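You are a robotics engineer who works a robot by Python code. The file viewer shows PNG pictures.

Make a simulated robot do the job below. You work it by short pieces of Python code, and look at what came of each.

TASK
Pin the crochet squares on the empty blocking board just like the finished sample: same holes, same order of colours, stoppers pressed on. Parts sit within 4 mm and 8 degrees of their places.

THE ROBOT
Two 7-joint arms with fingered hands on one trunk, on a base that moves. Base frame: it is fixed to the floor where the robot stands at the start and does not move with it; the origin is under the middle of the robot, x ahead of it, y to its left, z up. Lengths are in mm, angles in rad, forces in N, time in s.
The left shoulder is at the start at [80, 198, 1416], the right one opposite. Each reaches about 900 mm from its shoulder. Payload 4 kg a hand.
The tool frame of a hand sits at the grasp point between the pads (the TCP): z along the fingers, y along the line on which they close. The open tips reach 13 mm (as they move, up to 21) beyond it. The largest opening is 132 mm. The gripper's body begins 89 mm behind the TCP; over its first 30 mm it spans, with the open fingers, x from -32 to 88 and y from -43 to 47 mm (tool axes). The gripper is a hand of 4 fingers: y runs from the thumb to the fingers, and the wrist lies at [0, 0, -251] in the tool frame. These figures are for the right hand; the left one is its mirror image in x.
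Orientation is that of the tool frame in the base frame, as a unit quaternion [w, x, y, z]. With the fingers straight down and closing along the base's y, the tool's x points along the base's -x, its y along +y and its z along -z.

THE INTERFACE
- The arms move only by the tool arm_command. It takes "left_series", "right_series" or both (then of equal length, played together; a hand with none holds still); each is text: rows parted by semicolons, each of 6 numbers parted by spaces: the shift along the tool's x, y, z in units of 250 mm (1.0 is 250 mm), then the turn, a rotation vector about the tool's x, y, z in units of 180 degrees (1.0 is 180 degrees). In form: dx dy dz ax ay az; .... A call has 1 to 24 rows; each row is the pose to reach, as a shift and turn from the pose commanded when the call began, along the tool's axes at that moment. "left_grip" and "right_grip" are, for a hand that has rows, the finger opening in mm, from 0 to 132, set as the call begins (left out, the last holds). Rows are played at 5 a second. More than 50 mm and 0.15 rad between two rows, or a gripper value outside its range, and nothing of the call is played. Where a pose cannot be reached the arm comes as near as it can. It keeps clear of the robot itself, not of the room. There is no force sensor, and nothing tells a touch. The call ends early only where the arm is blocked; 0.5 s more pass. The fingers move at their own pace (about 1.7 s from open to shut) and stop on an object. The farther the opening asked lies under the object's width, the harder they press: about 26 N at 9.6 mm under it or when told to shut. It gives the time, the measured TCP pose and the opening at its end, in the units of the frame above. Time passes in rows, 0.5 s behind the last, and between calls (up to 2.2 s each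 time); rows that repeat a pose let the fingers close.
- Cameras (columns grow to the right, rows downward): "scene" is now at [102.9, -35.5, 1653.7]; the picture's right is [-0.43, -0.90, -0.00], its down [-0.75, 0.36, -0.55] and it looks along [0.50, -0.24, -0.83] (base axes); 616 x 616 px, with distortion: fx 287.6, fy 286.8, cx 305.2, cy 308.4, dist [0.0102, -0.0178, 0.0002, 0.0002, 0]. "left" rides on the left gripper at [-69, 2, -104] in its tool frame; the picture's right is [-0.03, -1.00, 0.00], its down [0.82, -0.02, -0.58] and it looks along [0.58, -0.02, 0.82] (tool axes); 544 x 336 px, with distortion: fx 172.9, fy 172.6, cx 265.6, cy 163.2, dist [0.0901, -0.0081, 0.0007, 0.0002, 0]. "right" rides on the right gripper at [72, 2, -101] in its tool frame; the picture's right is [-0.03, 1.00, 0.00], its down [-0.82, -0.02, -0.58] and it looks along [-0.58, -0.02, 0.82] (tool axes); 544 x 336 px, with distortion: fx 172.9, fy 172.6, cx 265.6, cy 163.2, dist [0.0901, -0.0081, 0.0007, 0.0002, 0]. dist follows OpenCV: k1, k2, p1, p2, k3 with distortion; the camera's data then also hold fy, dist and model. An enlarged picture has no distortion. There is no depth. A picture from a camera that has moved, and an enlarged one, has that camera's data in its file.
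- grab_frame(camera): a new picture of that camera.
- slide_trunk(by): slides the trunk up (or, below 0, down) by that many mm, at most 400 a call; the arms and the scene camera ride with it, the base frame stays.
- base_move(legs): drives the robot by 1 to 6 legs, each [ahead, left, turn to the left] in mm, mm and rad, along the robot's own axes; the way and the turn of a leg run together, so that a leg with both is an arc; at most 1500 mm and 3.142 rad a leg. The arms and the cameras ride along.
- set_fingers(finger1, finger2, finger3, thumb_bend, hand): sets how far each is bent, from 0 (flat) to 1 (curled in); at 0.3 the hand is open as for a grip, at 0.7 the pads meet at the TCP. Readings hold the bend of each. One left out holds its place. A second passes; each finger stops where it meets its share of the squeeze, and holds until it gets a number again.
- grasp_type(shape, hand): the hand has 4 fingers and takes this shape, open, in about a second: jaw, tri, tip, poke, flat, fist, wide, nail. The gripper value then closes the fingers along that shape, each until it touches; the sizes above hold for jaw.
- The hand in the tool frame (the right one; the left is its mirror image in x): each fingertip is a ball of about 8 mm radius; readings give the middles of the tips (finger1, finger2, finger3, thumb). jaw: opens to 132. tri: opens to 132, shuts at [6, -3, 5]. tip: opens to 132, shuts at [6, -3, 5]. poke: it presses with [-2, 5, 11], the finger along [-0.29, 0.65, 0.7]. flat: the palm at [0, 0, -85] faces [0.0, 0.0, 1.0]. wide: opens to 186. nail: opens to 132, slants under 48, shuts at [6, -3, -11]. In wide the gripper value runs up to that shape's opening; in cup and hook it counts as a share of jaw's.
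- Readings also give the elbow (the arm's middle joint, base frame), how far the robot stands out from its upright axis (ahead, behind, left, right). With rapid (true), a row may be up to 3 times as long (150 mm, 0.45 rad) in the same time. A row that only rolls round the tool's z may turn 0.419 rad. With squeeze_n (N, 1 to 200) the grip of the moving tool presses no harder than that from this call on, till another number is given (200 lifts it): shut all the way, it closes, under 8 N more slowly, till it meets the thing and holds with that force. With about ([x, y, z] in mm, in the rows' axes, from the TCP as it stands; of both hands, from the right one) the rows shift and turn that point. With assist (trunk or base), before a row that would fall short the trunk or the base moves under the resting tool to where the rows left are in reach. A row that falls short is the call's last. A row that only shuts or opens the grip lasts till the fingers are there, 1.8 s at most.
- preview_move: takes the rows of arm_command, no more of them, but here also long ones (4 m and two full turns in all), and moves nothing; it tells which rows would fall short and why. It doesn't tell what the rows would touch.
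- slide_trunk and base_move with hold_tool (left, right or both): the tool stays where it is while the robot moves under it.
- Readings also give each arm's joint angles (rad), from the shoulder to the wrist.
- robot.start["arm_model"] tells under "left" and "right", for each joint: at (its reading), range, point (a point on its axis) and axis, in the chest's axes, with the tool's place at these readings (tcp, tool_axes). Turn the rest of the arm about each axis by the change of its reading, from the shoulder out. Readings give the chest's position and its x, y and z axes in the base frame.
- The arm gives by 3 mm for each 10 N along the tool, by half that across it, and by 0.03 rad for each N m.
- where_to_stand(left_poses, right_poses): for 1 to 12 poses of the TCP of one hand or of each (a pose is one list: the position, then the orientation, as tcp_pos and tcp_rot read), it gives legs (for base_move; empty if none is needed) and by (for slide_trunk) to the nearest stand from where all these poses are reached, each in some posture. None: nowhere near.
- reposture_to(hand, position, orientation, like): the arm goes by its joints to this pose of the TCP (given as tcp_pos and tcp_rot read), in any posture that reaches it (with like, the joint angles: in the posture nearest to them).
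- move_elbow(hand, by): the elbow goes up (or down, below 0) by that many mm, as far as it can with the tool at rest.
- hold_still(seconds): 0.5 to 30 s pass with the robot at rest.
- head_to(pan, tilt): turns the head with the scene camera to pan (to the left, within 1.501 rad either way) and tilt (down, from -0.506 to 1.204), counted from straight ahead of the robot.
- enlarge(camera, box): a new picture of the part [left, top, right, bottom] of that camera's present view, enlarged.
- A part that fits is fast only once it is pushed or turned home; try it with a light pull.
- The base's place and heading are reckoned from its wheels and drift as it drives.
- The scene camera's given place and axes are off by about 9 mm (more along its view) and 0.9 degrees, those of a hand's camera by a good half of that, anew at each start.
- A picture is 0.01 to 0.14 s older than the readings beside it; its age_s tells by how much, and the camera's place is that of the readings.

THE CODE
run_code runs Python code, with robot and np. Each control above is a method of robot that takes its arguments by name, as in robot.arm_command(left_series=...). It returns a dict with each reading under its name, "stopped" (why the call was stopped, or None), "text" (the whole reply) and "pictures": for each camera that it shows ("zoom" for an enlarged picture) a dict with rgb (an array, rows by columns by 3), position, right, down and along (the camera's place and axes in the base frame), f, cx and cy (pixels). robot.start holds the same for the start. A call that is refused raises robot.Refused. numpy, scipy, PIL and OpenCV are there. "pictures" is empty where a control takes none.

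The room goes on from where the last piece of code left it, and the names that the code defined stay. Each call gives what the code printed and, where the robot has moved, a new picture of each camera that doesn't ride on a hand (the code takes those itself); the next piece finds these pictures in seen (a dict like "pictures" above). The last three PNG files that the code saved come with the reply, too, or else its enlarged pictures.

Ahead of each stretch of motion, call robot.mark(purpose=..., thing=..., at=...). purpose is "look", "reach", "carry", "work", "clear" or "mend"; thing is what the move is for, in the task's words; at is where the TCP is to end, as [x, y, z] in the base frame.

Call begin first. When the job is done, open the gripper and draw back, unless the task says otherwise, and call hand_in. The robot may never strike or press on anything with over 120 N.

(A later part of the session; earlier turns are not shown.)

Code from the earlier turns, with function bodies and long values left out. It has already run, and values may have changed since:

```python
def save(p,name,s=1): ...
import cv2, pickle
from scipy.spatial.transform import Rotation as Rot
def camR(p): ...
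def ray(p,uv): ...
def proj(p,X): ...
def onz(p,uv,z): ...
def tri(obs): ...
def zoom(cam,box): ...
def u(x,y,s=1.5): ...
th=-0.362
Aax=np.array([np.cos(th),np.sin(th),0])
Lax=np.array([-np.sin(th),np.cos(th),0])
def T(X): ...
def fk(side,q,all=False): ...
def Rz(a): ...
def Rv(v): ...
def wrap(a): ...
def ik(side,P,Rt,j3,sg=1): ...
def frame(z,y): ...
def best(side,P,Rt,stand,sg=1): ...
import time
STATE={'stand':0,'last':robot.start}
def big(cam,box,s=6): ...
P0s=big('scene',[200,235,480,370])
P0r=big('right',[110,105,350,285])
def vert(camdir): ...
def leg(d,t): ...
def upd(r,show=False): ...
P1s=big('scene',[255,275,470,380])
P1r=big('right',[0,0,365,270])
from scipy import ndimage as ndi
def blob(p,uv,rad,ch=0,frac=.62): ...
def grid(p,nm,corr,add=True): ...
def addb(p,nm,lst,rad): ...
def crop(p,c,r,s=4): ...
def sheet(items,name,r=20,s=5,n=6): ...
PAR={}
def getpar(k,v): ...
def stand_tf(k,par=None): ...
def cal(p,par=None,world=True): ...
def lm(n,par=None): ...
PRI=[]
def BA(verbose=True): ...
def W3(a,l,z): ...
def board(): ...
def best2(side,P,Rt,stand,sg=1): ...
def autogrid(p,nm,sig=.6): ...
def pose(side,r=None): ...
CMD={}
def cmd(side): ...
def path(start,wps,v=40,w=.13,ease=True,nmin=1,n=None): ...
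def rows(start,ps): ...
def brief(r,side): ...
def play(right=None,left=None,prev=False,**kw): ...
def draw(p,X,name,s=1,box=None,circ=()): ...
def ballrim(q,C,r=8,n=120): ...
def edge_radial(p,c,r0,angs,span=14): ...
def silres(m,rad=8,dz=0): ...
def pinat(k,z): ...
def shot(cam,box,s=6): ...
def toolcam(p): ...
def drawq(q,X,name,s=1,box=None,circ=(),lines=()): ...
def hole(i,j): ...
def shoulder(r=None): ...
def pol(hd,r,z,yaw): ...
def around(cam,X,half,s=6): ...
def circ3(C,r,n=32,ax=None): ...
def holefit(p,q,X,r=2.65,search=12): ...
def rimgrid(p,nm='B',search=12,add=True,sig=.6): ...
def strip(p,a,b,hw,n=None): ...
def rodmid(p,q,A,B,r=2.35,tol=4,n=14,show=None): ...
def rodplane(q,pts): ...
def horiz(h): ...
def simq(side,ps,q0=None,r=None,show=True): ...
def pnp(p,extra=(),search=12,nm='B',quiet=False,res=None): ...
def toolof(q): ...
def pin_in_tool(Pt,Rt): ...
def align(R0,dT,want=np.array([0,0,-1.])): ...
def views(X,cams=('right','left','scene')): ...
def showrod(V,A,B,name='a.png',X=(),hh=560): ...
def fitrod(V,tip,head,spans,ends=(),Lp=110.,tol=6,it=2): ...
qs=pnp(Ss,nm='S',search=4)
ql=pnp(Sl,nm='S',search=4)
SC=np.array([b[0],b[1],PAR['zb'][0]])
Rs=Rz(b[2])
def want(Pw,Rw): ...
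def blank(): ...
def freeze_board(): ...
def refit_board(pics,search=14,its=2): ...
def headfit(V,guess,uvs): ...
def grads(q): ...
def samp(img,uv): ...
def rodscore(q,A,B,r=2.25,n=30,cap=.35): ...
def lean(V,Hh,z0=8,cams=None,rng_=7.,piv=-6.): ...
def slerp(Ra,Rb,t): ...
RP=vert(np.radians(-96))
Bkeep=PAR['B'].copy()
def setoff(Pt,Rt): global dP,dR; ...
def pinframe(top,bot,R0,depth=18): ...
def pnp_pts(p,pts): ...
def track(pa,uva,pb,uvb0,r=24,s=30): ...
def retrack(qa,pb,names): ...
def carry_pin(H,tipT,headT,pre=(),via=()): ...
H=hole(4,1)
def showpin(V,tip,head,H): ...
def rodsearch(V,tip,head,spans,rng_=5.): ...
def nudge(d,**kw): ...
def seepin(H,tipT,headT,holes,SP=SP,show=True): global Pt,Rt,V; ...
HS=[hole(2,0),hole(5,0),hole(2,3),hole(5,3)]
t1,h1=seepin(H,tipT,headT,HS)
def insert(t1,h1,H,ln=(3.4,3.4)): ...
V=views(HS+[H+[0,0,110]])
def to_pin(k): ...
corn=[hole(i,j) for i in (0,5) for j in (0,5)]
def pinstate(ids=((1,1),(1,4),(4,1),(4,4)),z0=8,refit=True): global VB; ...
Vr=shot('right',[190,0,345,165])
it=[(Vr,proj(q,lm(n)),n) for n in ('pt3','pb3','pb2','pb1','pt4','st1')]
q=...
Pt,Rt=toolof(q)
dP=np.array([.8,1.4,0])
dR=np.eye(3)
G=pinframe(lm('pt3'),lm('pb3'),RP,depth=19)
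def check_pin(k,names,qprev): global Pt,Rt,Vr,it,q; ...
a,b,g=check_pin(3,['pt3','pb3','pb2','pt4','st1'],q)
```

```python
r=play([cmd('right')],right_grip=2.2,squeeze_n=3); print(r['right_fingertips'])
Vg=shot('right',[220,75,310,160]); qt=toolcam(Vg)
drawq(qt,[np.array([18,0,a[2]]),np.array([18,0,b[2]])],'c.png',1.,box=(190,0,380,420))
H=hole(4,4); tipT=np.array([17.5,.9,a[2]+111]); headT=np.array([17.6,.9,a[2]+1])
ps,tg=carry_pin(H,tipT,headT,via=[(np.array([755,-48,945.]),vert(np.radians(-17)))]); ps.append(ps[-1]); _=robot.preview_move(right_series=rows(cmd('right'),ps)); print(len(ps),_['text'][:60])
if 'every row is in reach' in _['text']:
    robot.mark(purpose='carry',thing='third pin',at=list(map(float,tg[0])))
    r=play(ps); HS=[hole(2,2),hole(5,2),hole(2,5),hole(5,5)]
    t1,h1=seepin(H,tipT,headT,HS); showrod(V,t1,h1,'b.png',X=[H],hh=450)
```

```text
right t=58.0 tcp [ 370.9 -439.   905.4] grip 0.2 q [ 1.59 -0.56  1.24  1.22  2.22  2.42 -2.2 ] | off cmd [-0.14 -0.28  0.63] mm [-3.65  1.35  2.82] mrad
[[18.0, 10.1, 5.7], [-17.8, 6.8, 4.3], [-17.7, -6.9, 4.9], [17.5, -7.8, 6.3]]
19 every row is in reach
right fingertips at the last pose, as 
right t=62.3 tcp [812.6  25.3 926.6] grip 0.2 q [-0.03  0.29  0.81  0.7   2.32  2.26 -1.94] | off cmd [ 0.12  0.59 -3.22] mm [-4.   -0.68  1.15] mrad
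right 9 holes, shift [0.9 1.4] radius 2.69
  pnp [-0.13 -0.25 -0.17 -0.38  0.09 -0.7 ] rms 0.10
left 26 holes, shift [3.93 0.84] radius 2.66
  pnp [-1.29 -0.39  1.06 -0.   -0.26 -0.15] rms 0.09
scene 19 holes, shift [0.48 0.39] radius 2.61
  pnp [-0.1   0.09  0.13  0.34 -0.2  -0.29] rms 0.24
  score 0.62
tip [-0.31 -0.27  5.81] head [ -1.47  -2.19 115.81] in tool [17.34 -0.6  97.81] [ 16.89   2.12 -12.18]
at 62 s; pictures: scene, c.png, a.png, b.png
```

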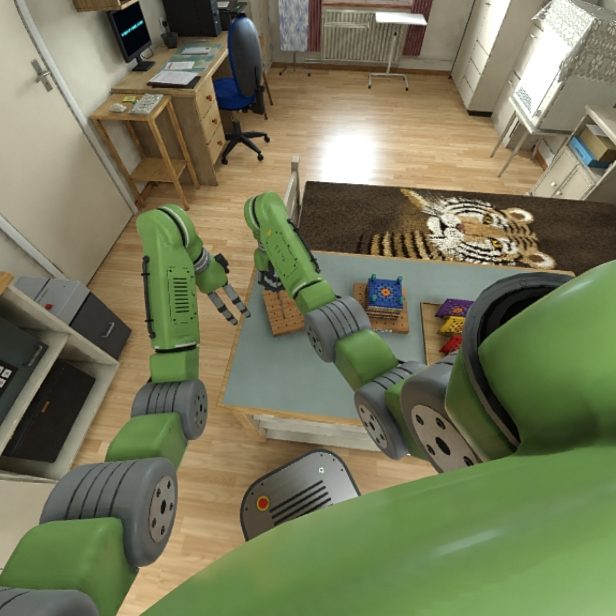

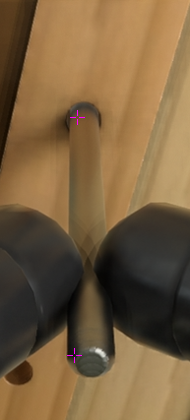

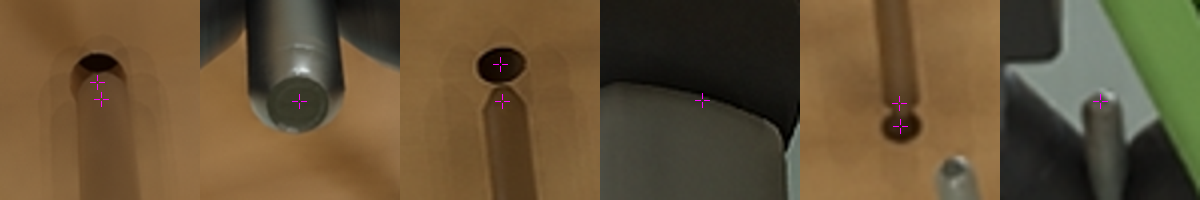

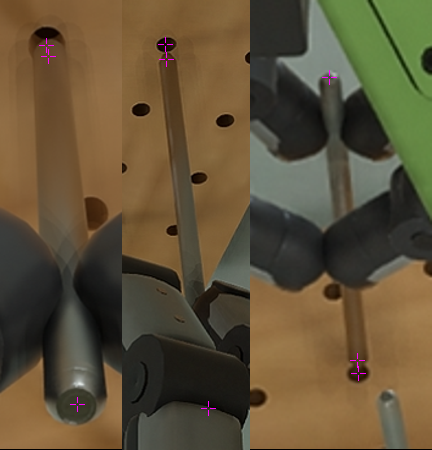

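```python
def insert(t1,h1,H,ln=(3.3,3.3),dz=None):
    P,Rm=cmd('right'); e=np.r_[(H-t1)[:2],0]; dz=t1[2]-H[2] if dz is None else dz
    Ra=align(np.eye(3),h1-t1,np.array([ln[0],ln[1],101.])); rv=Rot.from_matrix(Ra).as_rotvec(); ps=[]
    for k,dep,f in ((.8,.5,0),(1,4.5,0),(1,9.5,.45),(1,14.3,1)):
        p=P+e*k-[0,0,dz+dep]; piv=H-dP-[0,0,min(dep,10)/2]; Rr=Rv(rv*f); ps.append((piv+Rr@(p-piv),Rr@Rm))
    robot.mark(purpose='work',thing='pin',at=list(map(float,ps[-1][0])))
    return play(ps)
r=insert(t1,h1,H,dz=5.)
V=views(HS+[H+[0,0,110]]); print(lean(V,H)); showrod(V,H,H+[0,0,95],hh=400)
```

```text
right t=63.6 tcp [818.6  30.2 909.3] grip 0.2 q [-0.05  0.41  0.71  0.61  2.31  2.22 -1.89] | off cmd [ 1.94  0.74 -1.59] mm [-3.67 -0.43 -1.21] mrad
right 11 holes, shift [ 4.25 -1.72] radius 2.68
  pnp [-0.73  0.33 -0.02  0.05 -0.14 -0.12] rms 0.18
left 24 holes, shift [3.67 1.1 ] radius 2.67
  pnp [-1.28 -0.44  1.13  0.15 -0.05 -0.19] rms 0.10
scene 15 holes, shift [ 0.27 -0.28] radius 2.61
  pnp [ 0.02  0.15 -0.3   0.   -0.16  0.06] rms 0.20
(array([4.25, 5.5 ]), array([0.39, 0.53, 0.55]))
at 64 s; pictures: scene, a.png
```

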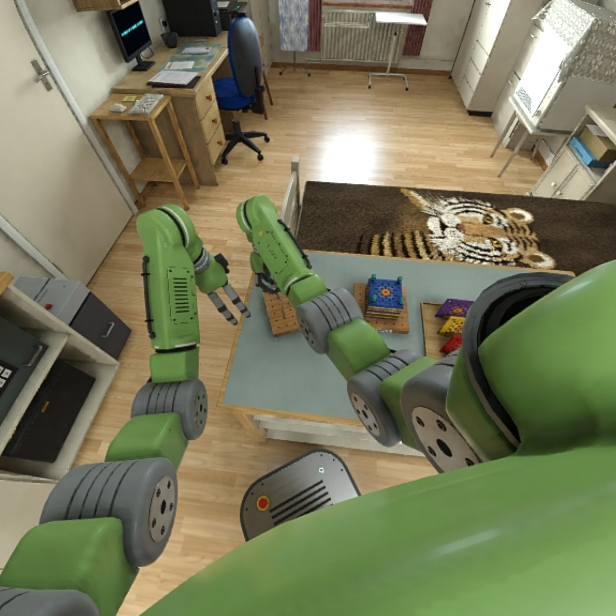

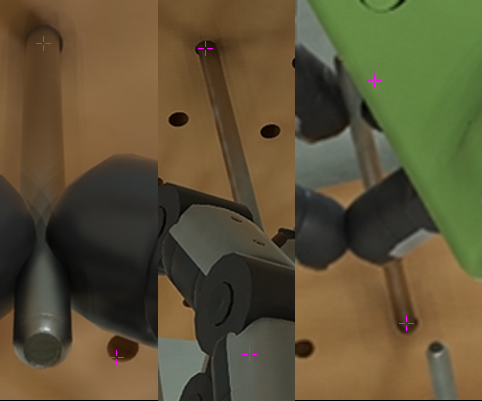

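```python
qprev=q
r=to_pin(4)
pinstate([(1,4),(4,1),(4,4)])
Vr=shot('right',[190,0,345,165]); q=cal(Vr)
it=[(Vr,proj(q,lm(n)),n) for n in ('pt4','pb4','pb3','pb2','st1')]; sheet(it,'a.png',r=35,s=3,n=6)
```

```text
right t=69.4 tcp [ 352.  -484.9  936. ] grip 15.7 q [ 1.66 -0.38  1.24  1.06  2.16  2.5  -2.32] | off cmd [-1.02 -1.51  1.  ] mm [ 1.34 -1.49 -5.65] mrad
left 34 holes, shift [1.01 1.22] radius 2.66
  pnp [-1.1  -0.34 -0.1   0.22  1.91  0.82] rms 0.12
scene 34 holes, shift [ 0.01 -0.03] radius 2.61
  pnp [ 0.09  0.13 -0.08  0.14 -0.11 -0.41] rms 0.16
{(1, 4): (array([4.05, 4.3 ]), array([0.69, 0.73])), (4, 1): (array([3.35, 3.35]), array([0.79, 0.78])), (4, 4): (array([3.55, 4.65]), array([0.73, 0.77]))}
at 69 s; pictures: scene, a.png
```

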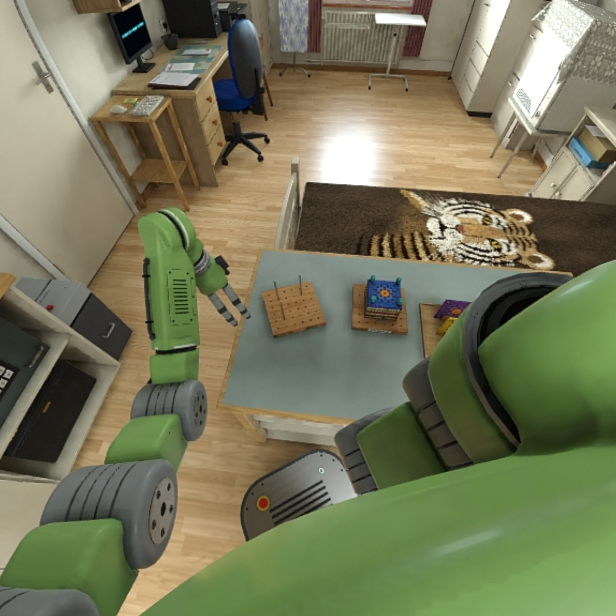

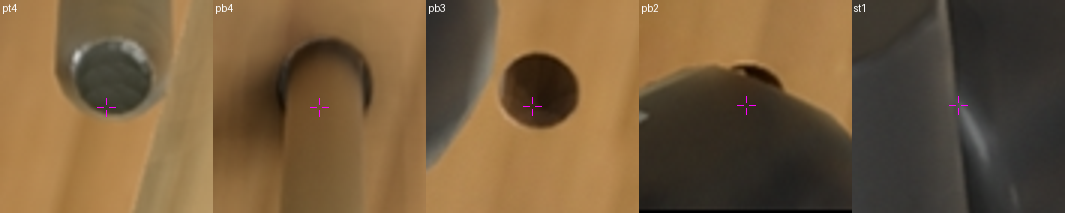

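```python
q=pnp_pts(Vr,[(lm(n),c+d) for (p,c,n),d in zip(it,[(2.2,-8.7),(1.5,-5.7),(2.5,-5.2),None,None]) if d is not None])
Pt,Rt=toolof(q); setoff(Pt,Rt); print(dP,Rot.from_matrix(dR).as_rotvec()*1e3)
dP=np.array([.5,.9,0.3]); dR=np.eye(3)
G=pinframe(lm('pt4'),lm('pb4'),RP,depth=19)
robot.mark(purpose='reach',thing='fourth pin',at=list(map(float,G[0])))
r=play(path(cmd('right'),[want(*G)],v=14),right_grip=12)
a,b,g=check_pin(4,['pt4','pb4','pb3'],q)
```

```text
pnp [-0.18  1.03 -0.06 -0.52 -0.91  0.12] res [0.18 0.32 0.76]
[-0.79 -1.54  2.44] [ 2.78 -0.33 -3.93]
right t=70.4 tcp [ 352.8 -484.9  904.5] grip 9.8 q [ 1.66 -0.35  1.12  1.1   2.24  2.39 -2.24] | off cmd [-0.02 -0.55  0.17] mm [ 3.43 -1.95 -2.82] mrad
  pnp [-0.35  1.3  -0.11 -0.73 -0.1  -0.25] res [0.21 0.37]
[-0.5  -0.73  1.52] [ 16.23  -0.58 -12.84] [16.57 -0.49 78.69] at grip [16.29 -0.56  5.  ]
at 70 s; pictures: scene, a.png
```

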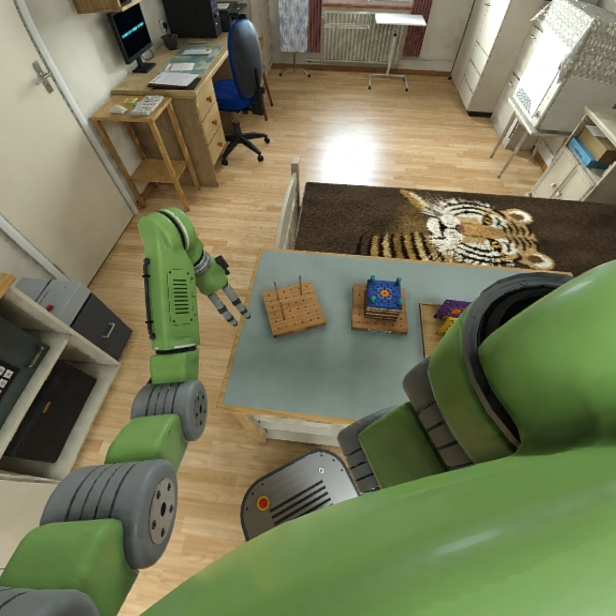

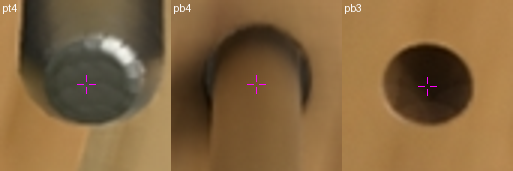

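```python
P,Rm=cmd('right'); r=nudge(Rm@[-1.3,-.8,0])
a,b,g=check_pin(4,['pt4','pb4','pb3'],q)
```

```text
right t=70.9 tcp [ 353.1 -481.3  903.6] grip 9.8 q [ 1.66 -0.36  1.12  1.11  2.24  2.39 -2.24] | off cmd [-0.65  1.84 -0.73] mm [ 2.09 -0.47 -2.83] mrad
  pnp [ 0.38  0.3  -0.49  1.   -0.2   0.12] res [0.29 0.26 0.31]
[-0.4   0.86  0.62] [ 19.12   0.16 -13.74] [19.4   0.25 77.8 ] at grip [19.18  0.18  5.  ]
at 71 s; pictures: scene, a.png
```

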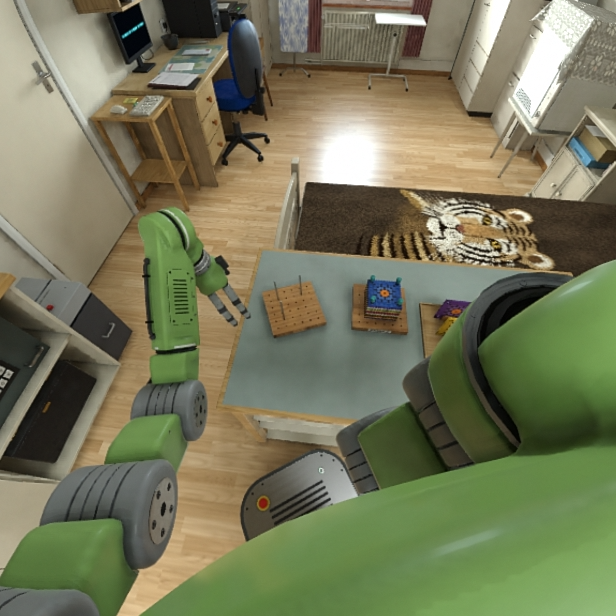

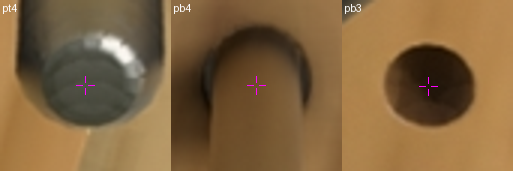

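```python
P,Rm=cmd('right'); r=nudge(Rm@[.9,-.2,0])
a,b,g=check_pin(4,['pt4','pb4','pb3'],q)
```

```text
right t=71.4 tcp [ 353.6 -483.5  904.4] grip 9.8 q [ 1.66 -0.35  1.12  1.1   2.24  2.39 -2.24] | off cmd [-0.25  0.56  0.07] mm [ 2.09 -0.47 -2.83] mrad
  pnp [-0.2   2.26 -0.57  0.14 -0.95 -0.26] res [0.37 0.37 0.33]
[-0.52  0.14  1.  ] [ 17.49   0.32 -13.35] [17.77  0.39 78.18] at grip [17.55  0.34  5.  ]
at 71 s; pictures: scene, a.png
```

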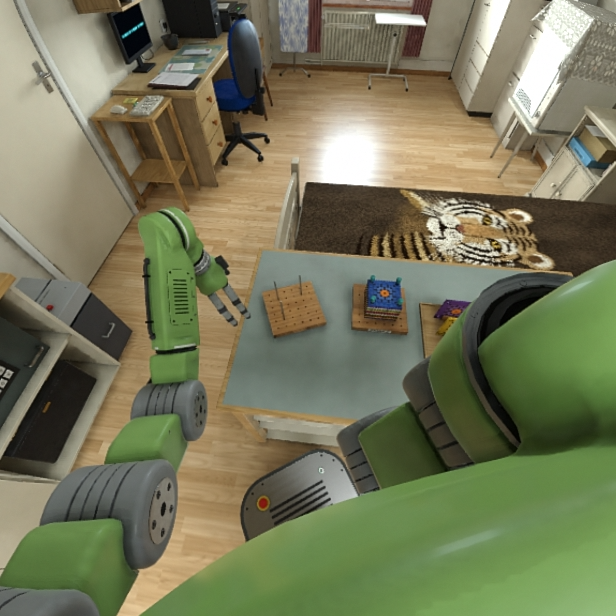

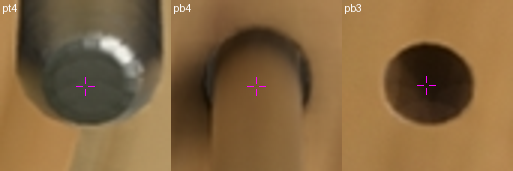

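```python
r=play([cmd('right')],right_grip=2.2,squeeze_n=3); print(r['right_fingertips'])
H=hole(1,1); tipT=np.array([17.5,0,a[2]+111.5]); headT=np.array([17.4,1.5,a[2]+1.5])
ps,tg=carry_pin(H,tipT,headT,pre=[pol(-72,325,943,-92)]); ps.append(ps[-1]); _=robot.preview_move(right_series=rows(cmd('right'),ps)); print(len(ps),_['text'][:60])
print([T(P+Rm@tipT) for P,Rm in ps[3:9]])
if 'every row is in reach' in _['text']:
    robot.mark(purpose='carry',thing='fourth pin',at=list(map(float,tg[0])))
    r=play(ps); HS=[hole(0,0),hole(3,0),hole(0,3),hole(3,3)]
    t1,h1=seepin(H,tipT,headT,HS); showrod(V,t1,h1,'b.png',X=[H],hh=450)
```

```text
right t=72.3 tcp [ 353.5 -483.2  904.1] grip 0.2 q [ 1.66 -0.35  1.12  1.1   2.24  2.39 -2.24] | off cmd [-0.35  0.86 -0.23] mm [ 3.43 -1.95 -2.82] mrad
[[17.8, 9.7, 4.1], [-18.0, 5.6, 3.6], [-16.9, -7.2, 4.4], [18.2, -7.0, 6.2]]
17 every row is in reach
right fingertips at the last pose, as 
[array([ 520.77, -287.46,  843.91]), array([ 534.28, -242.18,  845.33]), array([ 553.37, -198.29,  846.87]), array([ 584.87, -163.1 ,  847.85]), array([ 616.17, -127.62,  848.83]), array([638.79, -84.33, 849.25])]
right t=76.5 tcp [736.8 -55.7 928.4] grip 0.2 q [ 0.1  -0.15  1.1   0.95  2.18  2.45 -2.2 ] | off cmd [-1.4   0.3  -1.78] mm [-0.77 -2.25  1.17] mrad
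right 15 holes, shift [3.11 6.  ] radius 2.67
  pnp [-0.24 -0.62 -0.81  0.16 -1.36  0.42] rms 0.12
left 23 holes, shift [-0.74 -5.63] radius 2.66
  pnp [-0.02  1.78  0.85 -0.79  0.7   0.15] rms 0.15
scene 26 holes, shift [0.18 0.11] radius 2.60
  pnp [-0.15  0.04  0.14  0.12  0.03 -0.44] rms 0.21
  score 0.65
tip [-1.72 -2.28  7.93] head [ -0.89   0.2  117.94] in tool [18.41  2.36 98.18] [ 18.51   1.42 -11.86]
at 77 s; pictures: scene, a.png, b.png
```

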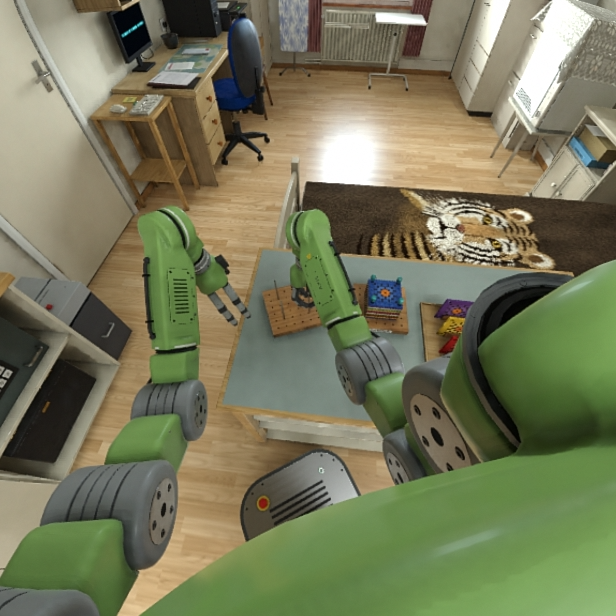

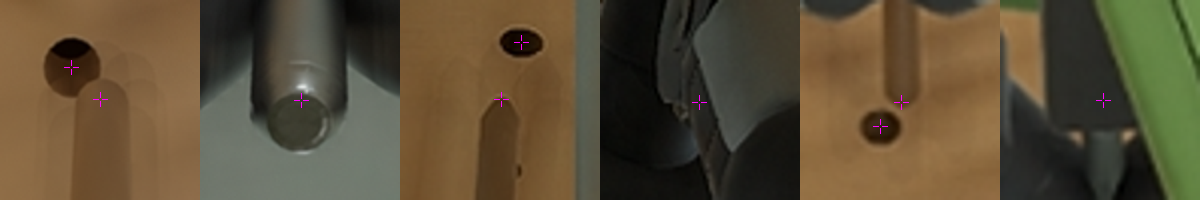

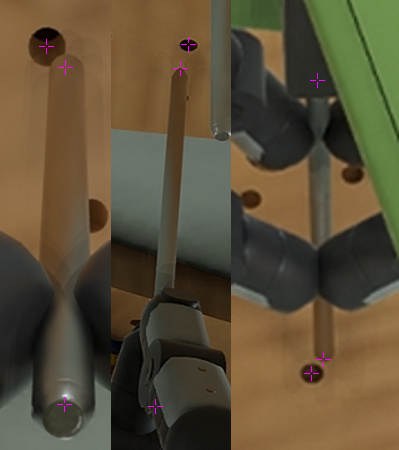

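```python
tipT,headT=Rt.T@(t1+[0,0,.7]-Pt),Rt.T@(h1+[0,0,.7]-Pt)
r=nudge([.9,1.7,-5.5]); t1,h1=seepin(H,tipT,headT,HS)
```

```text
right t=77.1 tcp [737.7 -53.8 922.5] grip 0.2 q [ 0.1  -0.14  1.08  0.95  2.19  2.43 -2.19] | off cmd [-1.4   0.5  -2.18] mm [-0.57 -0.28 -1.04] mrad
right 13 holes, shift [-1.92 -3.53] radius 2.69
  pnp [ 0.36  0.32 -0.33 -1.92  0.41 -0.83] rms 0.10
left 23 holes, shift [-1.56 -5.5 ] radius 2.66
  pnp [ 0.2   1.3   0.03 -1.92  0.98 -0.64] rms 0.09
scene 23 holes, shift [ 0.03 -0.2 ] radius 2.61
  pnp [-0.17  0.05 -0.46  0.    0.16 -1.1 ] rms 0.28
  score 0.62
tip [-1.3  -0.82  3.09] head [  0.37   1.33 113.1 ] in tool [17.83  2.29 97.48] [ 18.77   1.48 -12.56]
at 77 s; pictures: scene, a.png
```

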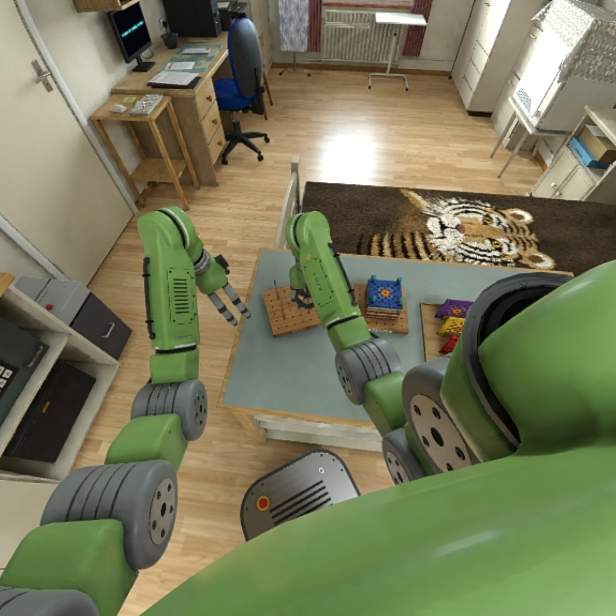

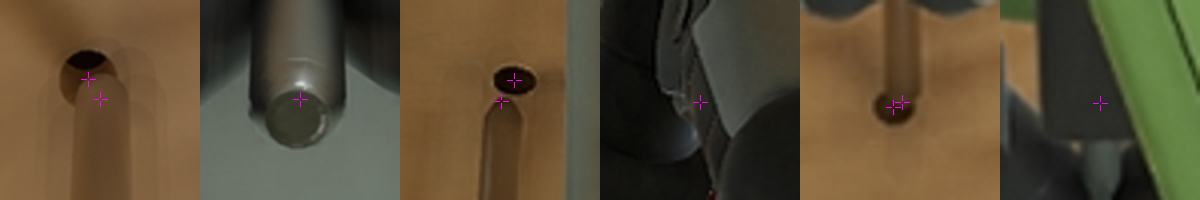

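```python
sh=np.array([.3,0,0]); r=insert(t1+sh,h1+sh,H,ln=(3,3.2),dz=3.5)
V=views(HS+[H+[0,0,110]]); print(lean(V,H)); showrod(V,H,H+[0,0,95],hh=400)
```

```text
right t=78.3 tcp [741.9 -51.9 905.7] grip 0.2 q [ 0.09 -0.1   1.01  0.94  2.22  2.38 -2.14] | off cmd [ 0.52  0.52 -1.31] mm [-0.68  2.59 -1.05] mrad
right 12 holes, shift [3.4  0.43] radius 2.69
  pnp [-0.65 -0.04 -0.76 -1.63  0.99 -0.25] rms 0.29
left 23 holes, shift [-1.51 -5.55] radius 2.66
  pnp [ 0.12  1.29  0.03 -1.98  1.13 -0.76] rms 0.14
scene 20 holes, shift [ 0.22 -0.05] radius 2.59
  pnp [-0.07  0.01  0.38  0.01 -0.1  -0.49] rms 0.20
(array([4.2, 4.5]), array([0.46, 0.59, 0.57]))
at 78 s; pictures: scene, a.png
```

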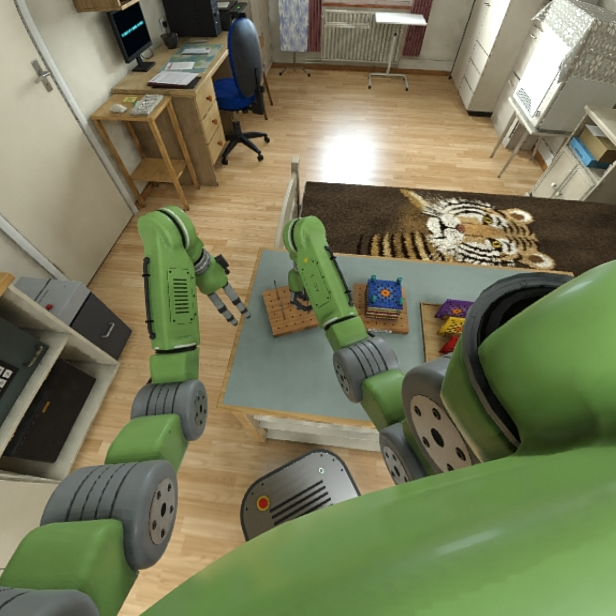

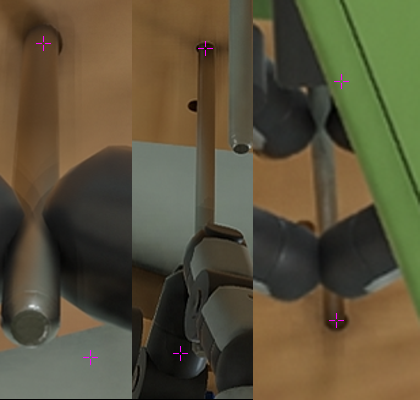

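```python
hs={'g1':[(917,434),(1065,429)],'w2':[(1179,414),(1322,407)],'g3':[(1430,396),(1578,389)],'r1':[(900,338),(1042,332)],'b2':[(1150,321),(1289,314)],'w3':[(1396,305),(1536,299)],
'y1':[(882,256),(1018,249)],'y2':[(1121,240),(1258,233)],'p3':[(1361,224),(1496,217)],'p1':[(864,173),(996,167)],'r2':[(1099,158),(1229,152)],'b3':[(1328,146),(1458,138)]}
q0=cal(P0s)
print(tri([(q0,(917,434)),(cal(P1r),(1229,623)),(cal(P0r),(1133,806))]),tri([(q0,(1065,429)),(cal(P1r),(861,400)),(cal(P0r),(942,767))]))
SQ={}
for k,v in hs.items():
    Pq=onz(q0,np.array(v,float),894); SQ[k]=Pq.mean(0)+3*Aax; print(k,T(SQ[k]),'%.1f'%np.linalg.norm(Pq[0]-Pq[1]),T(Pq[0]-Pq[1]))
print(T(lm('trBL')-lm('trFL')))
print(T(np.array(STATE['last']['chest position'])),STATE['last']['robot x, y, heading'])
drawq(q0,[SQ[k]-3*Aax+s*39*Lax for k in SQ for s in (1,-1)],'a.png',1,box=(820,100,1620,550))
```

```text
(array([ 475.3 , -390.52,  896.06]), [np.float64(2.1396255280494656), np.float64(1.556919446453171), np.float64(0.6658600907041571)]) (array([ 444.41, -462.64,  897.42]), [np.float64(0.2538824355640516), np.float64(0.5939809158914222), np.float64(0.37618495555642767)])
g1 [ 587.24 -237.06  894.  ] 79.3 [ 4.73 79.13  0.  ]
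w2 [ 586.58 -378.62  894.  ] 77.8 [ 3.25 77.77  0.  ]
g3 [ 584.34 -518.55  894.  ] 81.5 [ 3.54 81.42  0.  ]
r1 [ 650.97 -239.63  894.  ] 79.0 [ 3.77 78.94  0.  ]
b2 [ 649.07 -379.77  894.  ] 78.5 [ 2.96 78.39  0.  ]
w3 [ 645.89 -520.29  894.  ] 79.7 [ 3.73 79.61 -0.  ]
y1 [ 709.6  -239.77  894.  ] 78.3 [ 2.69 78.3   0.  ]
y2 [ 707.5  -379.13  894.  ] 79.9 [ 2.77 79.82  0.  ]
p3 [ 705.39 -520.09  894.  ] 79.7 [ 2.68 79.63  0.  ]
p1 [ 772.19 -240.49  894.  ] 78.5 [ 3.12 78.48  0.  ]
r2 [ 770.  -381.2  894. ] 78.2 [ 3.03 78.19  0.  ]
b3 [ 766.53 -520.26  894.  ] 79.6 [ 1.5  79.56 -0.  ]
[358.28  -6.61   0.59]
[ 148.06  138.19 1349.  ] [185.0, 76.9, 0.215]
at 78 s; pictures: a.png
```

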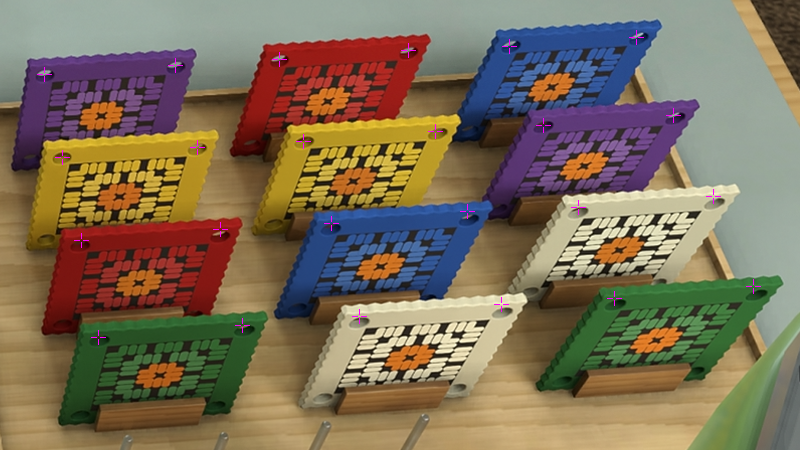

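```python
tyaw=th-np.radians(1.3); TA=np.array([np.cos(tyaw),np.sin(tyaw),0]); TL=np.array([-TA[1],TA[0],0])
RS=frame([0,0,-1],-TA)
P,Rm=cmd('right'); up=[(P,Rm),(P+[0,0,4],Rm),(P+[0,0,22],Rm)]
tg=(W3(655,90,985),vert(np.radians(-62)))
ps=up+path(up[-1],[(P+[-8,-8,48],Rm@Rv([0,0,.1])),tg],v=40,w=.146)
_=robot.preview_move(right_series=rows(cmd('right'),ps)); print(len(ps),_['text'][:30])
robot.mark(purpose='clear',thing='fourth pin',at=list(map(float,tg[0])))
r=play(ps,right_grip=18)
LN=pinstate()
d=Rz(-.215)@(-2*Aax-160*Lax); robot.mark(purpose='reach',thing='blue square',at=list(map(float,tg[0]-160*Lax)))
r=upd(robot.base_move(legs=[[float(d[0]),float(d[1]),0.]],hold_tool='left')); STATE['stand']=2; CMD.clear()
print(r['robot x, y, heading']); brief(r,'right'); brief(r,'left'); blank()
```

```text
11 every row is in reach
right fi
right t=81.9 tcp [ 641.7 -147.1  985.2] grip 17.7 q [ 0.36 -0.64  1.49  1.19  1.96  2.74 -1.81] | off cmd [-2.72  0.7   0.2 ] mm [ 4.11 -4.8  -4.57] mrad
left 33 holes, shift [-1.49 -5.75] radius 2.67
  pnp [ 0.14  1.35  0.04 -1.83  1.08 -0.63] rms 0.14
scene 34 holes, shift [ 0.17 -0.03] radius 2.59
  pnp [ 0.09  0.12 -0.01  0.13 -0.2  -0.44] rms 0.16
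{(1, 1): (array([3.05, 4.2 ]), array([0.73, 0.71])), (1, 4): (array([4.05, 4.25]), array([0.67, 0.68])), (4, 1): (array([3.3 , 3.35]), array([0.78, 0.76])), (4, 4): (array([3.9 , 4.55]), array([0.69, 0.73]))}
[130.6, -70.5, 0.215]
right t=85.9 tcp [ 584.9 -289.5  986.1] grip 17.7 q [ 0.36 -0.64  1.49  1.18  1.96  2.74 -1.82]
left t=85.9 tcp [749.7 158.4 998.4] grip 131.9 q [-0.09  0.84 -0.02  1.17  2.45  2.46 -0.75]
at 86 s; pictures: scene, z.png
```

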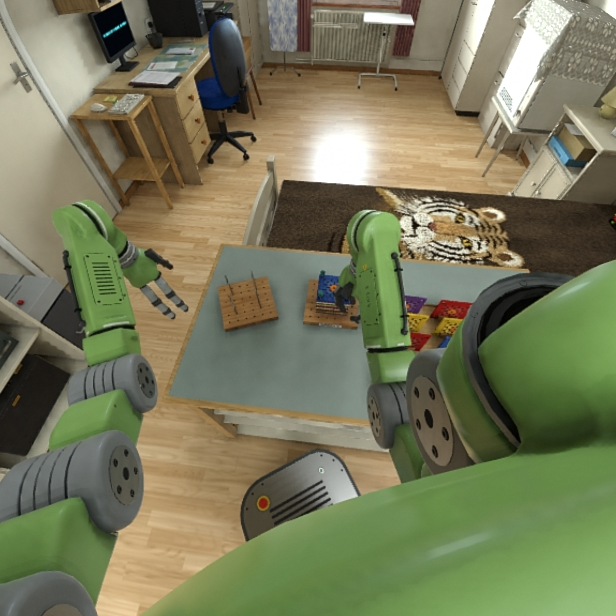

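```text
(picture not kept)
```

```python
getpar(('stand',2),np.zeros(3))
PRI[1:]=[lambda par:(par['B']-Bkeep)/np.array([.15,.15,.001])]
X2=corn+[lm(('S',i,j)) for i in (0,5) for j in (0,5)]
Qs=around('scene',X2,10); Ql=around('left',X2,10)
for p in (Qs,Ql):
    for nm in 'BS': rimgrid(p,nm,search=18)
BA(0); print(PAR[('stand',2)],PAR[('pic',id(Qs))],PAR[('pic',id(Ql))],PAR['B'])
def pose(side,r=None):
    r=r or STATE['last']; q=r[side+'_tcp_rot']; Rm,t=stand_tf(STATE['stand'])
    return Rm@np.array(r[side+'_tcp_pos'],float)+t,Rm@Rot.from_quat([q[1],q[2],q[3],q[0]]).as_matrix()
def mark(purpose,thing,P):
    Rm,t=stand_tf(STATE['stand']); robot.mark(purpose=purpose,thing=thing,at=[round(float(x),1) for x in Rm.T@(np.array(P)-t)])
Rm,t=stand_tf(2); SH=Rm@shoulder()+t; print(SH,T(SH))
R=robot.grab_frame(camera='right')['pictures']['right'];save(R,'R.png',1.5)
save(Qs,'a.png',.9)
```

```text
scene 33 holes, shift [-1.75  1.04] radius 2.60
scene 12 holes, shift [-1.78  0.46] radius 2.60
left 33 holes, shift [-2.25 -7.54] radius 2.67
left 10 holes, shift [-2.85 -4.7 ] radius 2.53
[ 0.59 -2.39 -0.  ] [-0.04  0.07 -0.08 -0.   -0.    0.  ] [ 0.08  0.3  -0.13 -0.    0.    0.  ] [792.2  -20.38   0.04]
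[ 248.63 -243.75 1353.46] [ 318.84 -139.9  1353.46]
at 86 s; pictures: R.png, a.png
```

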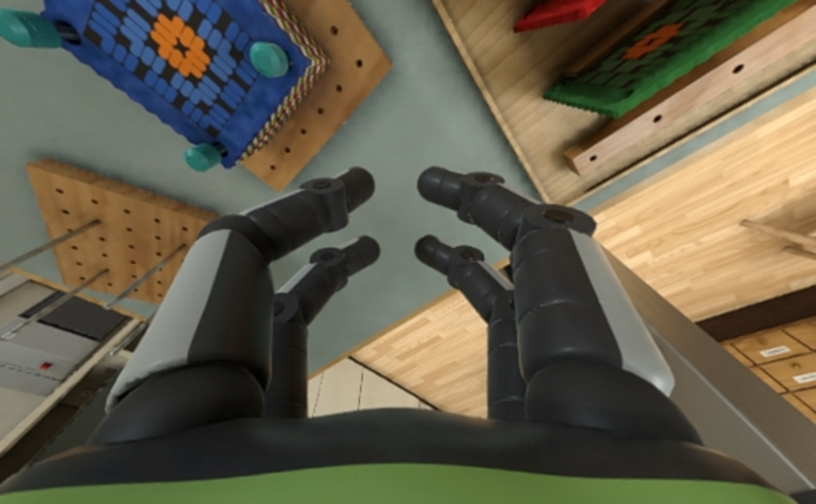

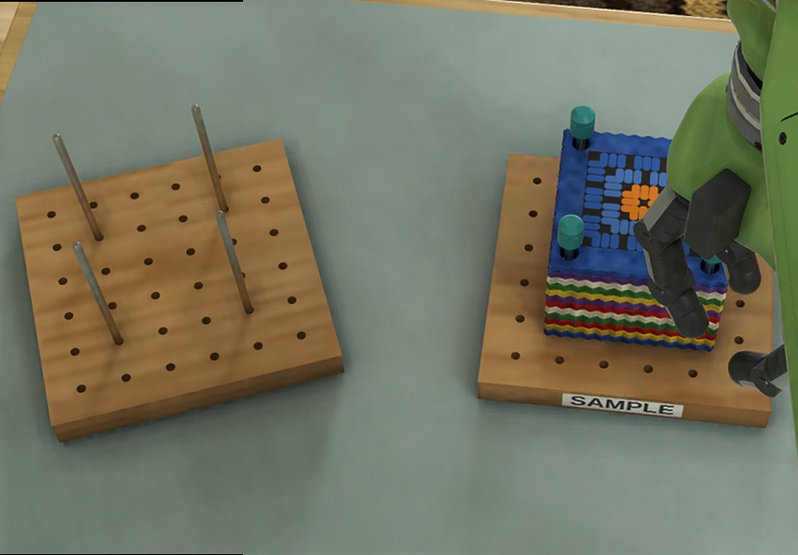

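```python
def rect(q,C,Rq,ppm=4,half=52,zoff=0):
    g=(np.arange(int(2*half*ppm)+1)/ppm-half); xx,yy=np.meshgrid(g,g); X=C+xx[...,None]*Rq[:,0]+yy[...,None]*Rq[:,1]+zoff*Rq[:,2]
    uv=proj(q,X.reshape(-1,3)).reshape(*xx.shape,2).astype(np.float32); return cv2.remap(q['rgb'],uv[...,0],uv[...,1],cv2.INTER_CUBIC)
a1=rect(qs,SC+[0,0,72],Rs); a2=rect(cal(P1r),SC+[0,0,72],Rs)
RQ=np.array([TL,[0,0,1.],TA]).T   # standing square: x left, y up, z ahead
a3=rect(cal(P0r),SQ['w2']-[0,0,39],RQ,zoff=-3); a4=rect(cal(P1r),SQ['g1']-[0,0,39],RQ,zoff=-3)
save(np.hstack([a1,a3,a4]),'a.png')
```

```text
at 86 s; pictures: a.png
```

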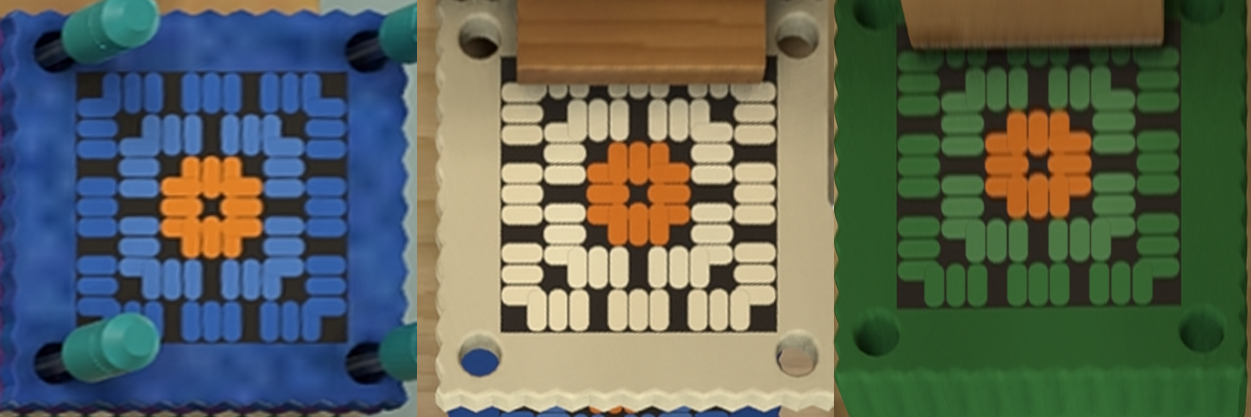

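```python
PPM=4; g=np.arange(-36*PPM,36*PPM+1)/PPM; xx,yy=np.meshgrid(g,g)
t_=cv2.remap(a3,(221.5+xx*138/34).astype(np.float32),(193.5+yy*138.5/34).astype(np.float32),cv2.INTER_CUBIC).max(2).astype(np.float32)
t_=np.clip((t_-55)/(150-55),0,1); t_[yy<-22]=np.nan
TPL=np.nanmedian([np.rot90(m,k) for m in (t_,t_.T) for k in range(4)],0).astype(np.float32)
gs=np.arange(-35.5,35.6,.5); xs,ys=np.meshgrid(gs,gs)
def tpl(sig): return cv2.remap(cv2.GaussianBlur(TPL,(0,0),sig*PPM),((xs+36)*PPM).astype(np.float32),((ys+36)*PPM).astype(np.float32),cv2.INTER_LINEAR)
def lnorm(a,s=9):
    m=cv2.GaussianBlur(a,(0,0),s); d=a-m; return d/np.sqrt(cv2.GaussianBlur(d*d,(0,0),s)+1e-3)
def vch(q):
    if '_v' not in q: q['_v']=cv2.GaussianBlur(np.log(q['rgb'].max(2).astype(np.float32)+25),(0,0),.6)
    return q['_v']
def face(q,C,Rq):
    s=np.sign((q['position']-C)@Rq[:,2]); X=C+xs[...,None]*Rq[:,0]+ys[...,None]*Rq[:,1]+3*s*Rq[:,2]
    uv=proj(q,X.reshape(-1,3)); v=ndi.map_coordinates(vch(q),[uv[:,1],uv[:,0]],order=1,mode='nearest'); return v.reshape(xs.shape).astype(np.float32)
from scipy.optimize import minimize
def sqfit(qs_,C,Rq,prior=(3,3,3,.03,.03,.03),sigs=(1.6,.8,.35),masks=None,coarse=0):
    """pose of a square (centre, axes; z is its normal) from the pattern on its face"""
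    prior=np.array(prior,float); x=np.zeros(6)
    def mk(x): return C+Rq@x[:3],Rq@Rv(x[3:])
    for sg in sigs:
        Tn=lnorm(tpl(sg+.15))
        def res(x,w=None):
            out=[]
            for i,q in enumerate(qs_):
                e=lnorm(cv2.GaussianBlur(face(q,*mk(x)),(0,0),sg*2))-Tn; out.append(e if w is None else (e*w[i])[::2,::2].ravel())
            return out if w is None else np.r_[np.concatenate(out)*.25,x/prior]
        if coarse and sg==sigs[0]:
            cs=np.arange(-coarse,coarse+.1,1.5); _,x=min((sum(np.minimum(e*e,1.5).mean() for e in res(np.r_[a,b,0,0,0,0])),(a,b,0,0,0,0)) for a in cs for b in cs); x=np.array(x,float)
        for it in range(2):
            w=[1/(1+(cv2.GaussianBlur(e*e,(0,0),6)/(.9 if sg>1 else .45))**2) for e in res(x)]
            if masks: w=[a*m for a,m in zip(w,masks)]
            st=np.array([.05,.05,.05,.001,.001,.001])
            for k in range(4):
                r0=res(x,w); J=np.array([(res(x+np.eye(6)[i]*st[i],w)-r0)/st[i] for i in range(6)]).T; dx=-np.linalg.solve(J.T@J,J.T@r0); x=x+dx*1.1
                if np.abs(dx/st).max()<.3: break
    ql_=[round(float((cv2.GaussianBlur(e*e,(0,0),4)<.5).mean()),2) for e in res(x)]
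    return (*mk(x),ql_,np.sqrt(np.diag(np.linalg.inv(J.T@J))))
t0=time.time(); print(sqfit([qs,cal(P1r),cal(P1s),ql],SC+[0,0,69],Rs),SC,time.time()-t0)
qa,qb,qc=cal(P0s),cal(P0r),cal(P1r); SQP={}
for k in SQ:
    v=[qa]+([qb] if k in('w2','g1','b2','r1','y1','y2') else [])+([qc] if k in ('g1','r1','b2','y2','y1','r2') else [])
    C,Rq,ql_,sd=sqfit(v,np.r_[SQ[k][:2],855]+2*TA,RQ,prior=(4,.5,4,.03,.02,.004),coarse=4.5)
    SQP[k]=(C,Rq); print(k,T(C),'top',T(C+39*Rq[:,1]),np.degrees(Rot.from_matrix(RQ.T@Rq).as_rotvec()),ql_)
blank()
```

```text
(array([ 724.35, -290.66,  893.06]), array([[ 0.94,  0.35,  0.  ],
       [-0.35,  0.94, -0.  ],
       [-0.  , -0.  ,  1.  ]]), [0.98, 0.89, 0.98, 0.82], array([0.07, 0.06, 0.06, 0.  , 0.  , 0.  ])) [ 724.42 -290.6   822.92] 1.7193050384521484
g1 [ 584.55 -235.37  855.41] top [ 584.73 -235.4   894.41] [0.26 0.41 0.04] [0.25, 0.83, 0.07]
w2 [ 580.79 -376.12  856.33] top [ 580.75 -376.13  895.33] [-0.05  0.26  0.01] [0.9, 0.92]
g3 [ 585.39 -513.93  854.98] top [ 585.71 -513.93  893.98] [ 0.47 -0.01 -0.01] [0.6]
r1 [ 647.7  -236.24  855.03] top [ 647.38 -236.25  894.03] [-0.46  0.24  0.02] [0.15, 0.48, 0.09]
b2 [ 649.7  -375.6   854.95] top [ 650.47 -375.63  893.95] [ 1.13 -0.5   0.02] [0.13, 0.13, 0.54]
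w3 [ 648.28 -515.01  854.99] top [ 648.54 -515.    893.98] [ 0.38 -0.02 -0.01] [0.63]
y1 [ 707.34 -238.6   856.31] top [ 707.29 -238.55  895.31] [-0.07  0.21 -0.07] [0.9, 0.42, 0.73]
y2 [ 704.87 -378.71  856.28] top [ 704.81 -378.65  895.28] [-0.09  0.25 -0.09] [0.89, 0.35, 0.88]
p3 [ 703.38 -519.68  855.02] top [ 703.49 -519.67  894.02] [ 0.16  0.12 -0.02] [0.84]
p1 [ 770.38 -240.25  854.99] top [ 770.57 -240.24  893.99] [ 0.28  0.19 -0.02] [0.74]
r2 [ 767.56 -380.34  855.53] top [ 767.72 -380.35  894.53] [ 0.25  0.17 -0.  ] [0.8, 0.68]
b3 [ 765.49 -520.82  855.  ] top [ 765.61 -520.81  894.  ] [ 0.19  0.18 -0.02] [0.85]
at 86 s; pictures: z.png
```

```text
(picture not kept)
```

```python
GRID={'g1':(0,0),'w2':(0,1),'g3':(0,2),'r1':(1,0),'b2':(1,1),'w3':(1,2),'y1':(2,0),'y2':(2,1),'p3':(2,2),'p1':(3,0),'r2':(3,1),'b3':(3,2)}
tyaw=th-np.radians(1.06); TA=np.array([np.cos(tyaw),np.sin(tyaw),0]); TL=np.array([-TA[1],TA[0],0]); RQ=np.array([TL,[0,0,1.],TA]).T; RS=frame([0,0,-1],-TA)
O=W3(704.87,-378.7,856.3)
for k,(i,j) in GRID.items():
    v=[qa]+([qb] if k in('w2','g1','b2','r1') else [])+([qc] if k in ('g1','r1','b2','y2','y1','r2') else [])
    C0=O+(i-2)*62*TA-(j-1)*140*TL
    C,Rq,ql_,sd=sqfit(v,C0,RQ,prior=(2,.1,2,.02,.01,.002))
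    SQP[k]=(C,Rq); print(k,RQ.T@(C-C0),'top',RQ.T@(C+39*Rq[:,1]-C0),np.degrees(Rot.from_matrix(RQ.T@Rq).as_rotvec()),ql_)
blank()
```

```text
g1 [ 0.17  0.15 -0.31] top [ 0.17 39.15 -0.23] [0.11 0.02 0.  ] [0.85, 0.82, 0.83]
w2 [ 0.29  0.05 -0.12] top [ 0.28 39.05 -0.16] [-0.05  0.02  0.01] [0.9, 0.92]
g3 [-0.22  0.    0.13] top [-0.22 39.    0.22] [ 0.12 -0.06 -0.  ] [0.87]
r1 [ 0.14  0.06 -0.21] top [ 0.16 39.06 -0.21] [ 0.01 -0.01 -0.03] [0.89, 0.49, 0.85]
b2 [ 0.04  0.07 -0.14] top [ 0.07 39.07 -0.11] [ 0.04 -0.02 -0.04] [0.86, 0.43, 0.85]
w3 [-0.19  0.    0.15] top [-0.18 39.    0.16] [ 0.01  0.01 -0.01] [0.92]
y1 [ 0.08  0.01 -0.11] top [ 0.08 39.01 -0.13] [-0.02  0.04 -0.  ] [0.9, 0.73]
y2 [-0.07  0.    0.01] top [-0.07 39.   -0.01] [-0.03  0.06 -0.  ] [0.89, 0.88]
p3 [-0.16  0.    0.15] top [-0.16 39.    0.23] [ 0.12 -0.06 -0.  ] [0.84]
p1 [ 0.02  0.   -0.14] top [ 0.03 39.   -0.01] [ 0.2 -0.  -0. ] [0.74]
r2 [-0.04  0.    0.  ] top [-0.04 39.    0.08] [ 0.11 -0.01 -0.  ] [0.8, 0.68]
b3 [-0.14  0.    0.16] top [-0.14 39.    0.25] [ 0.14 -0.01 -0.  ] [0.86]
at 86 s; pictures: z.png
```

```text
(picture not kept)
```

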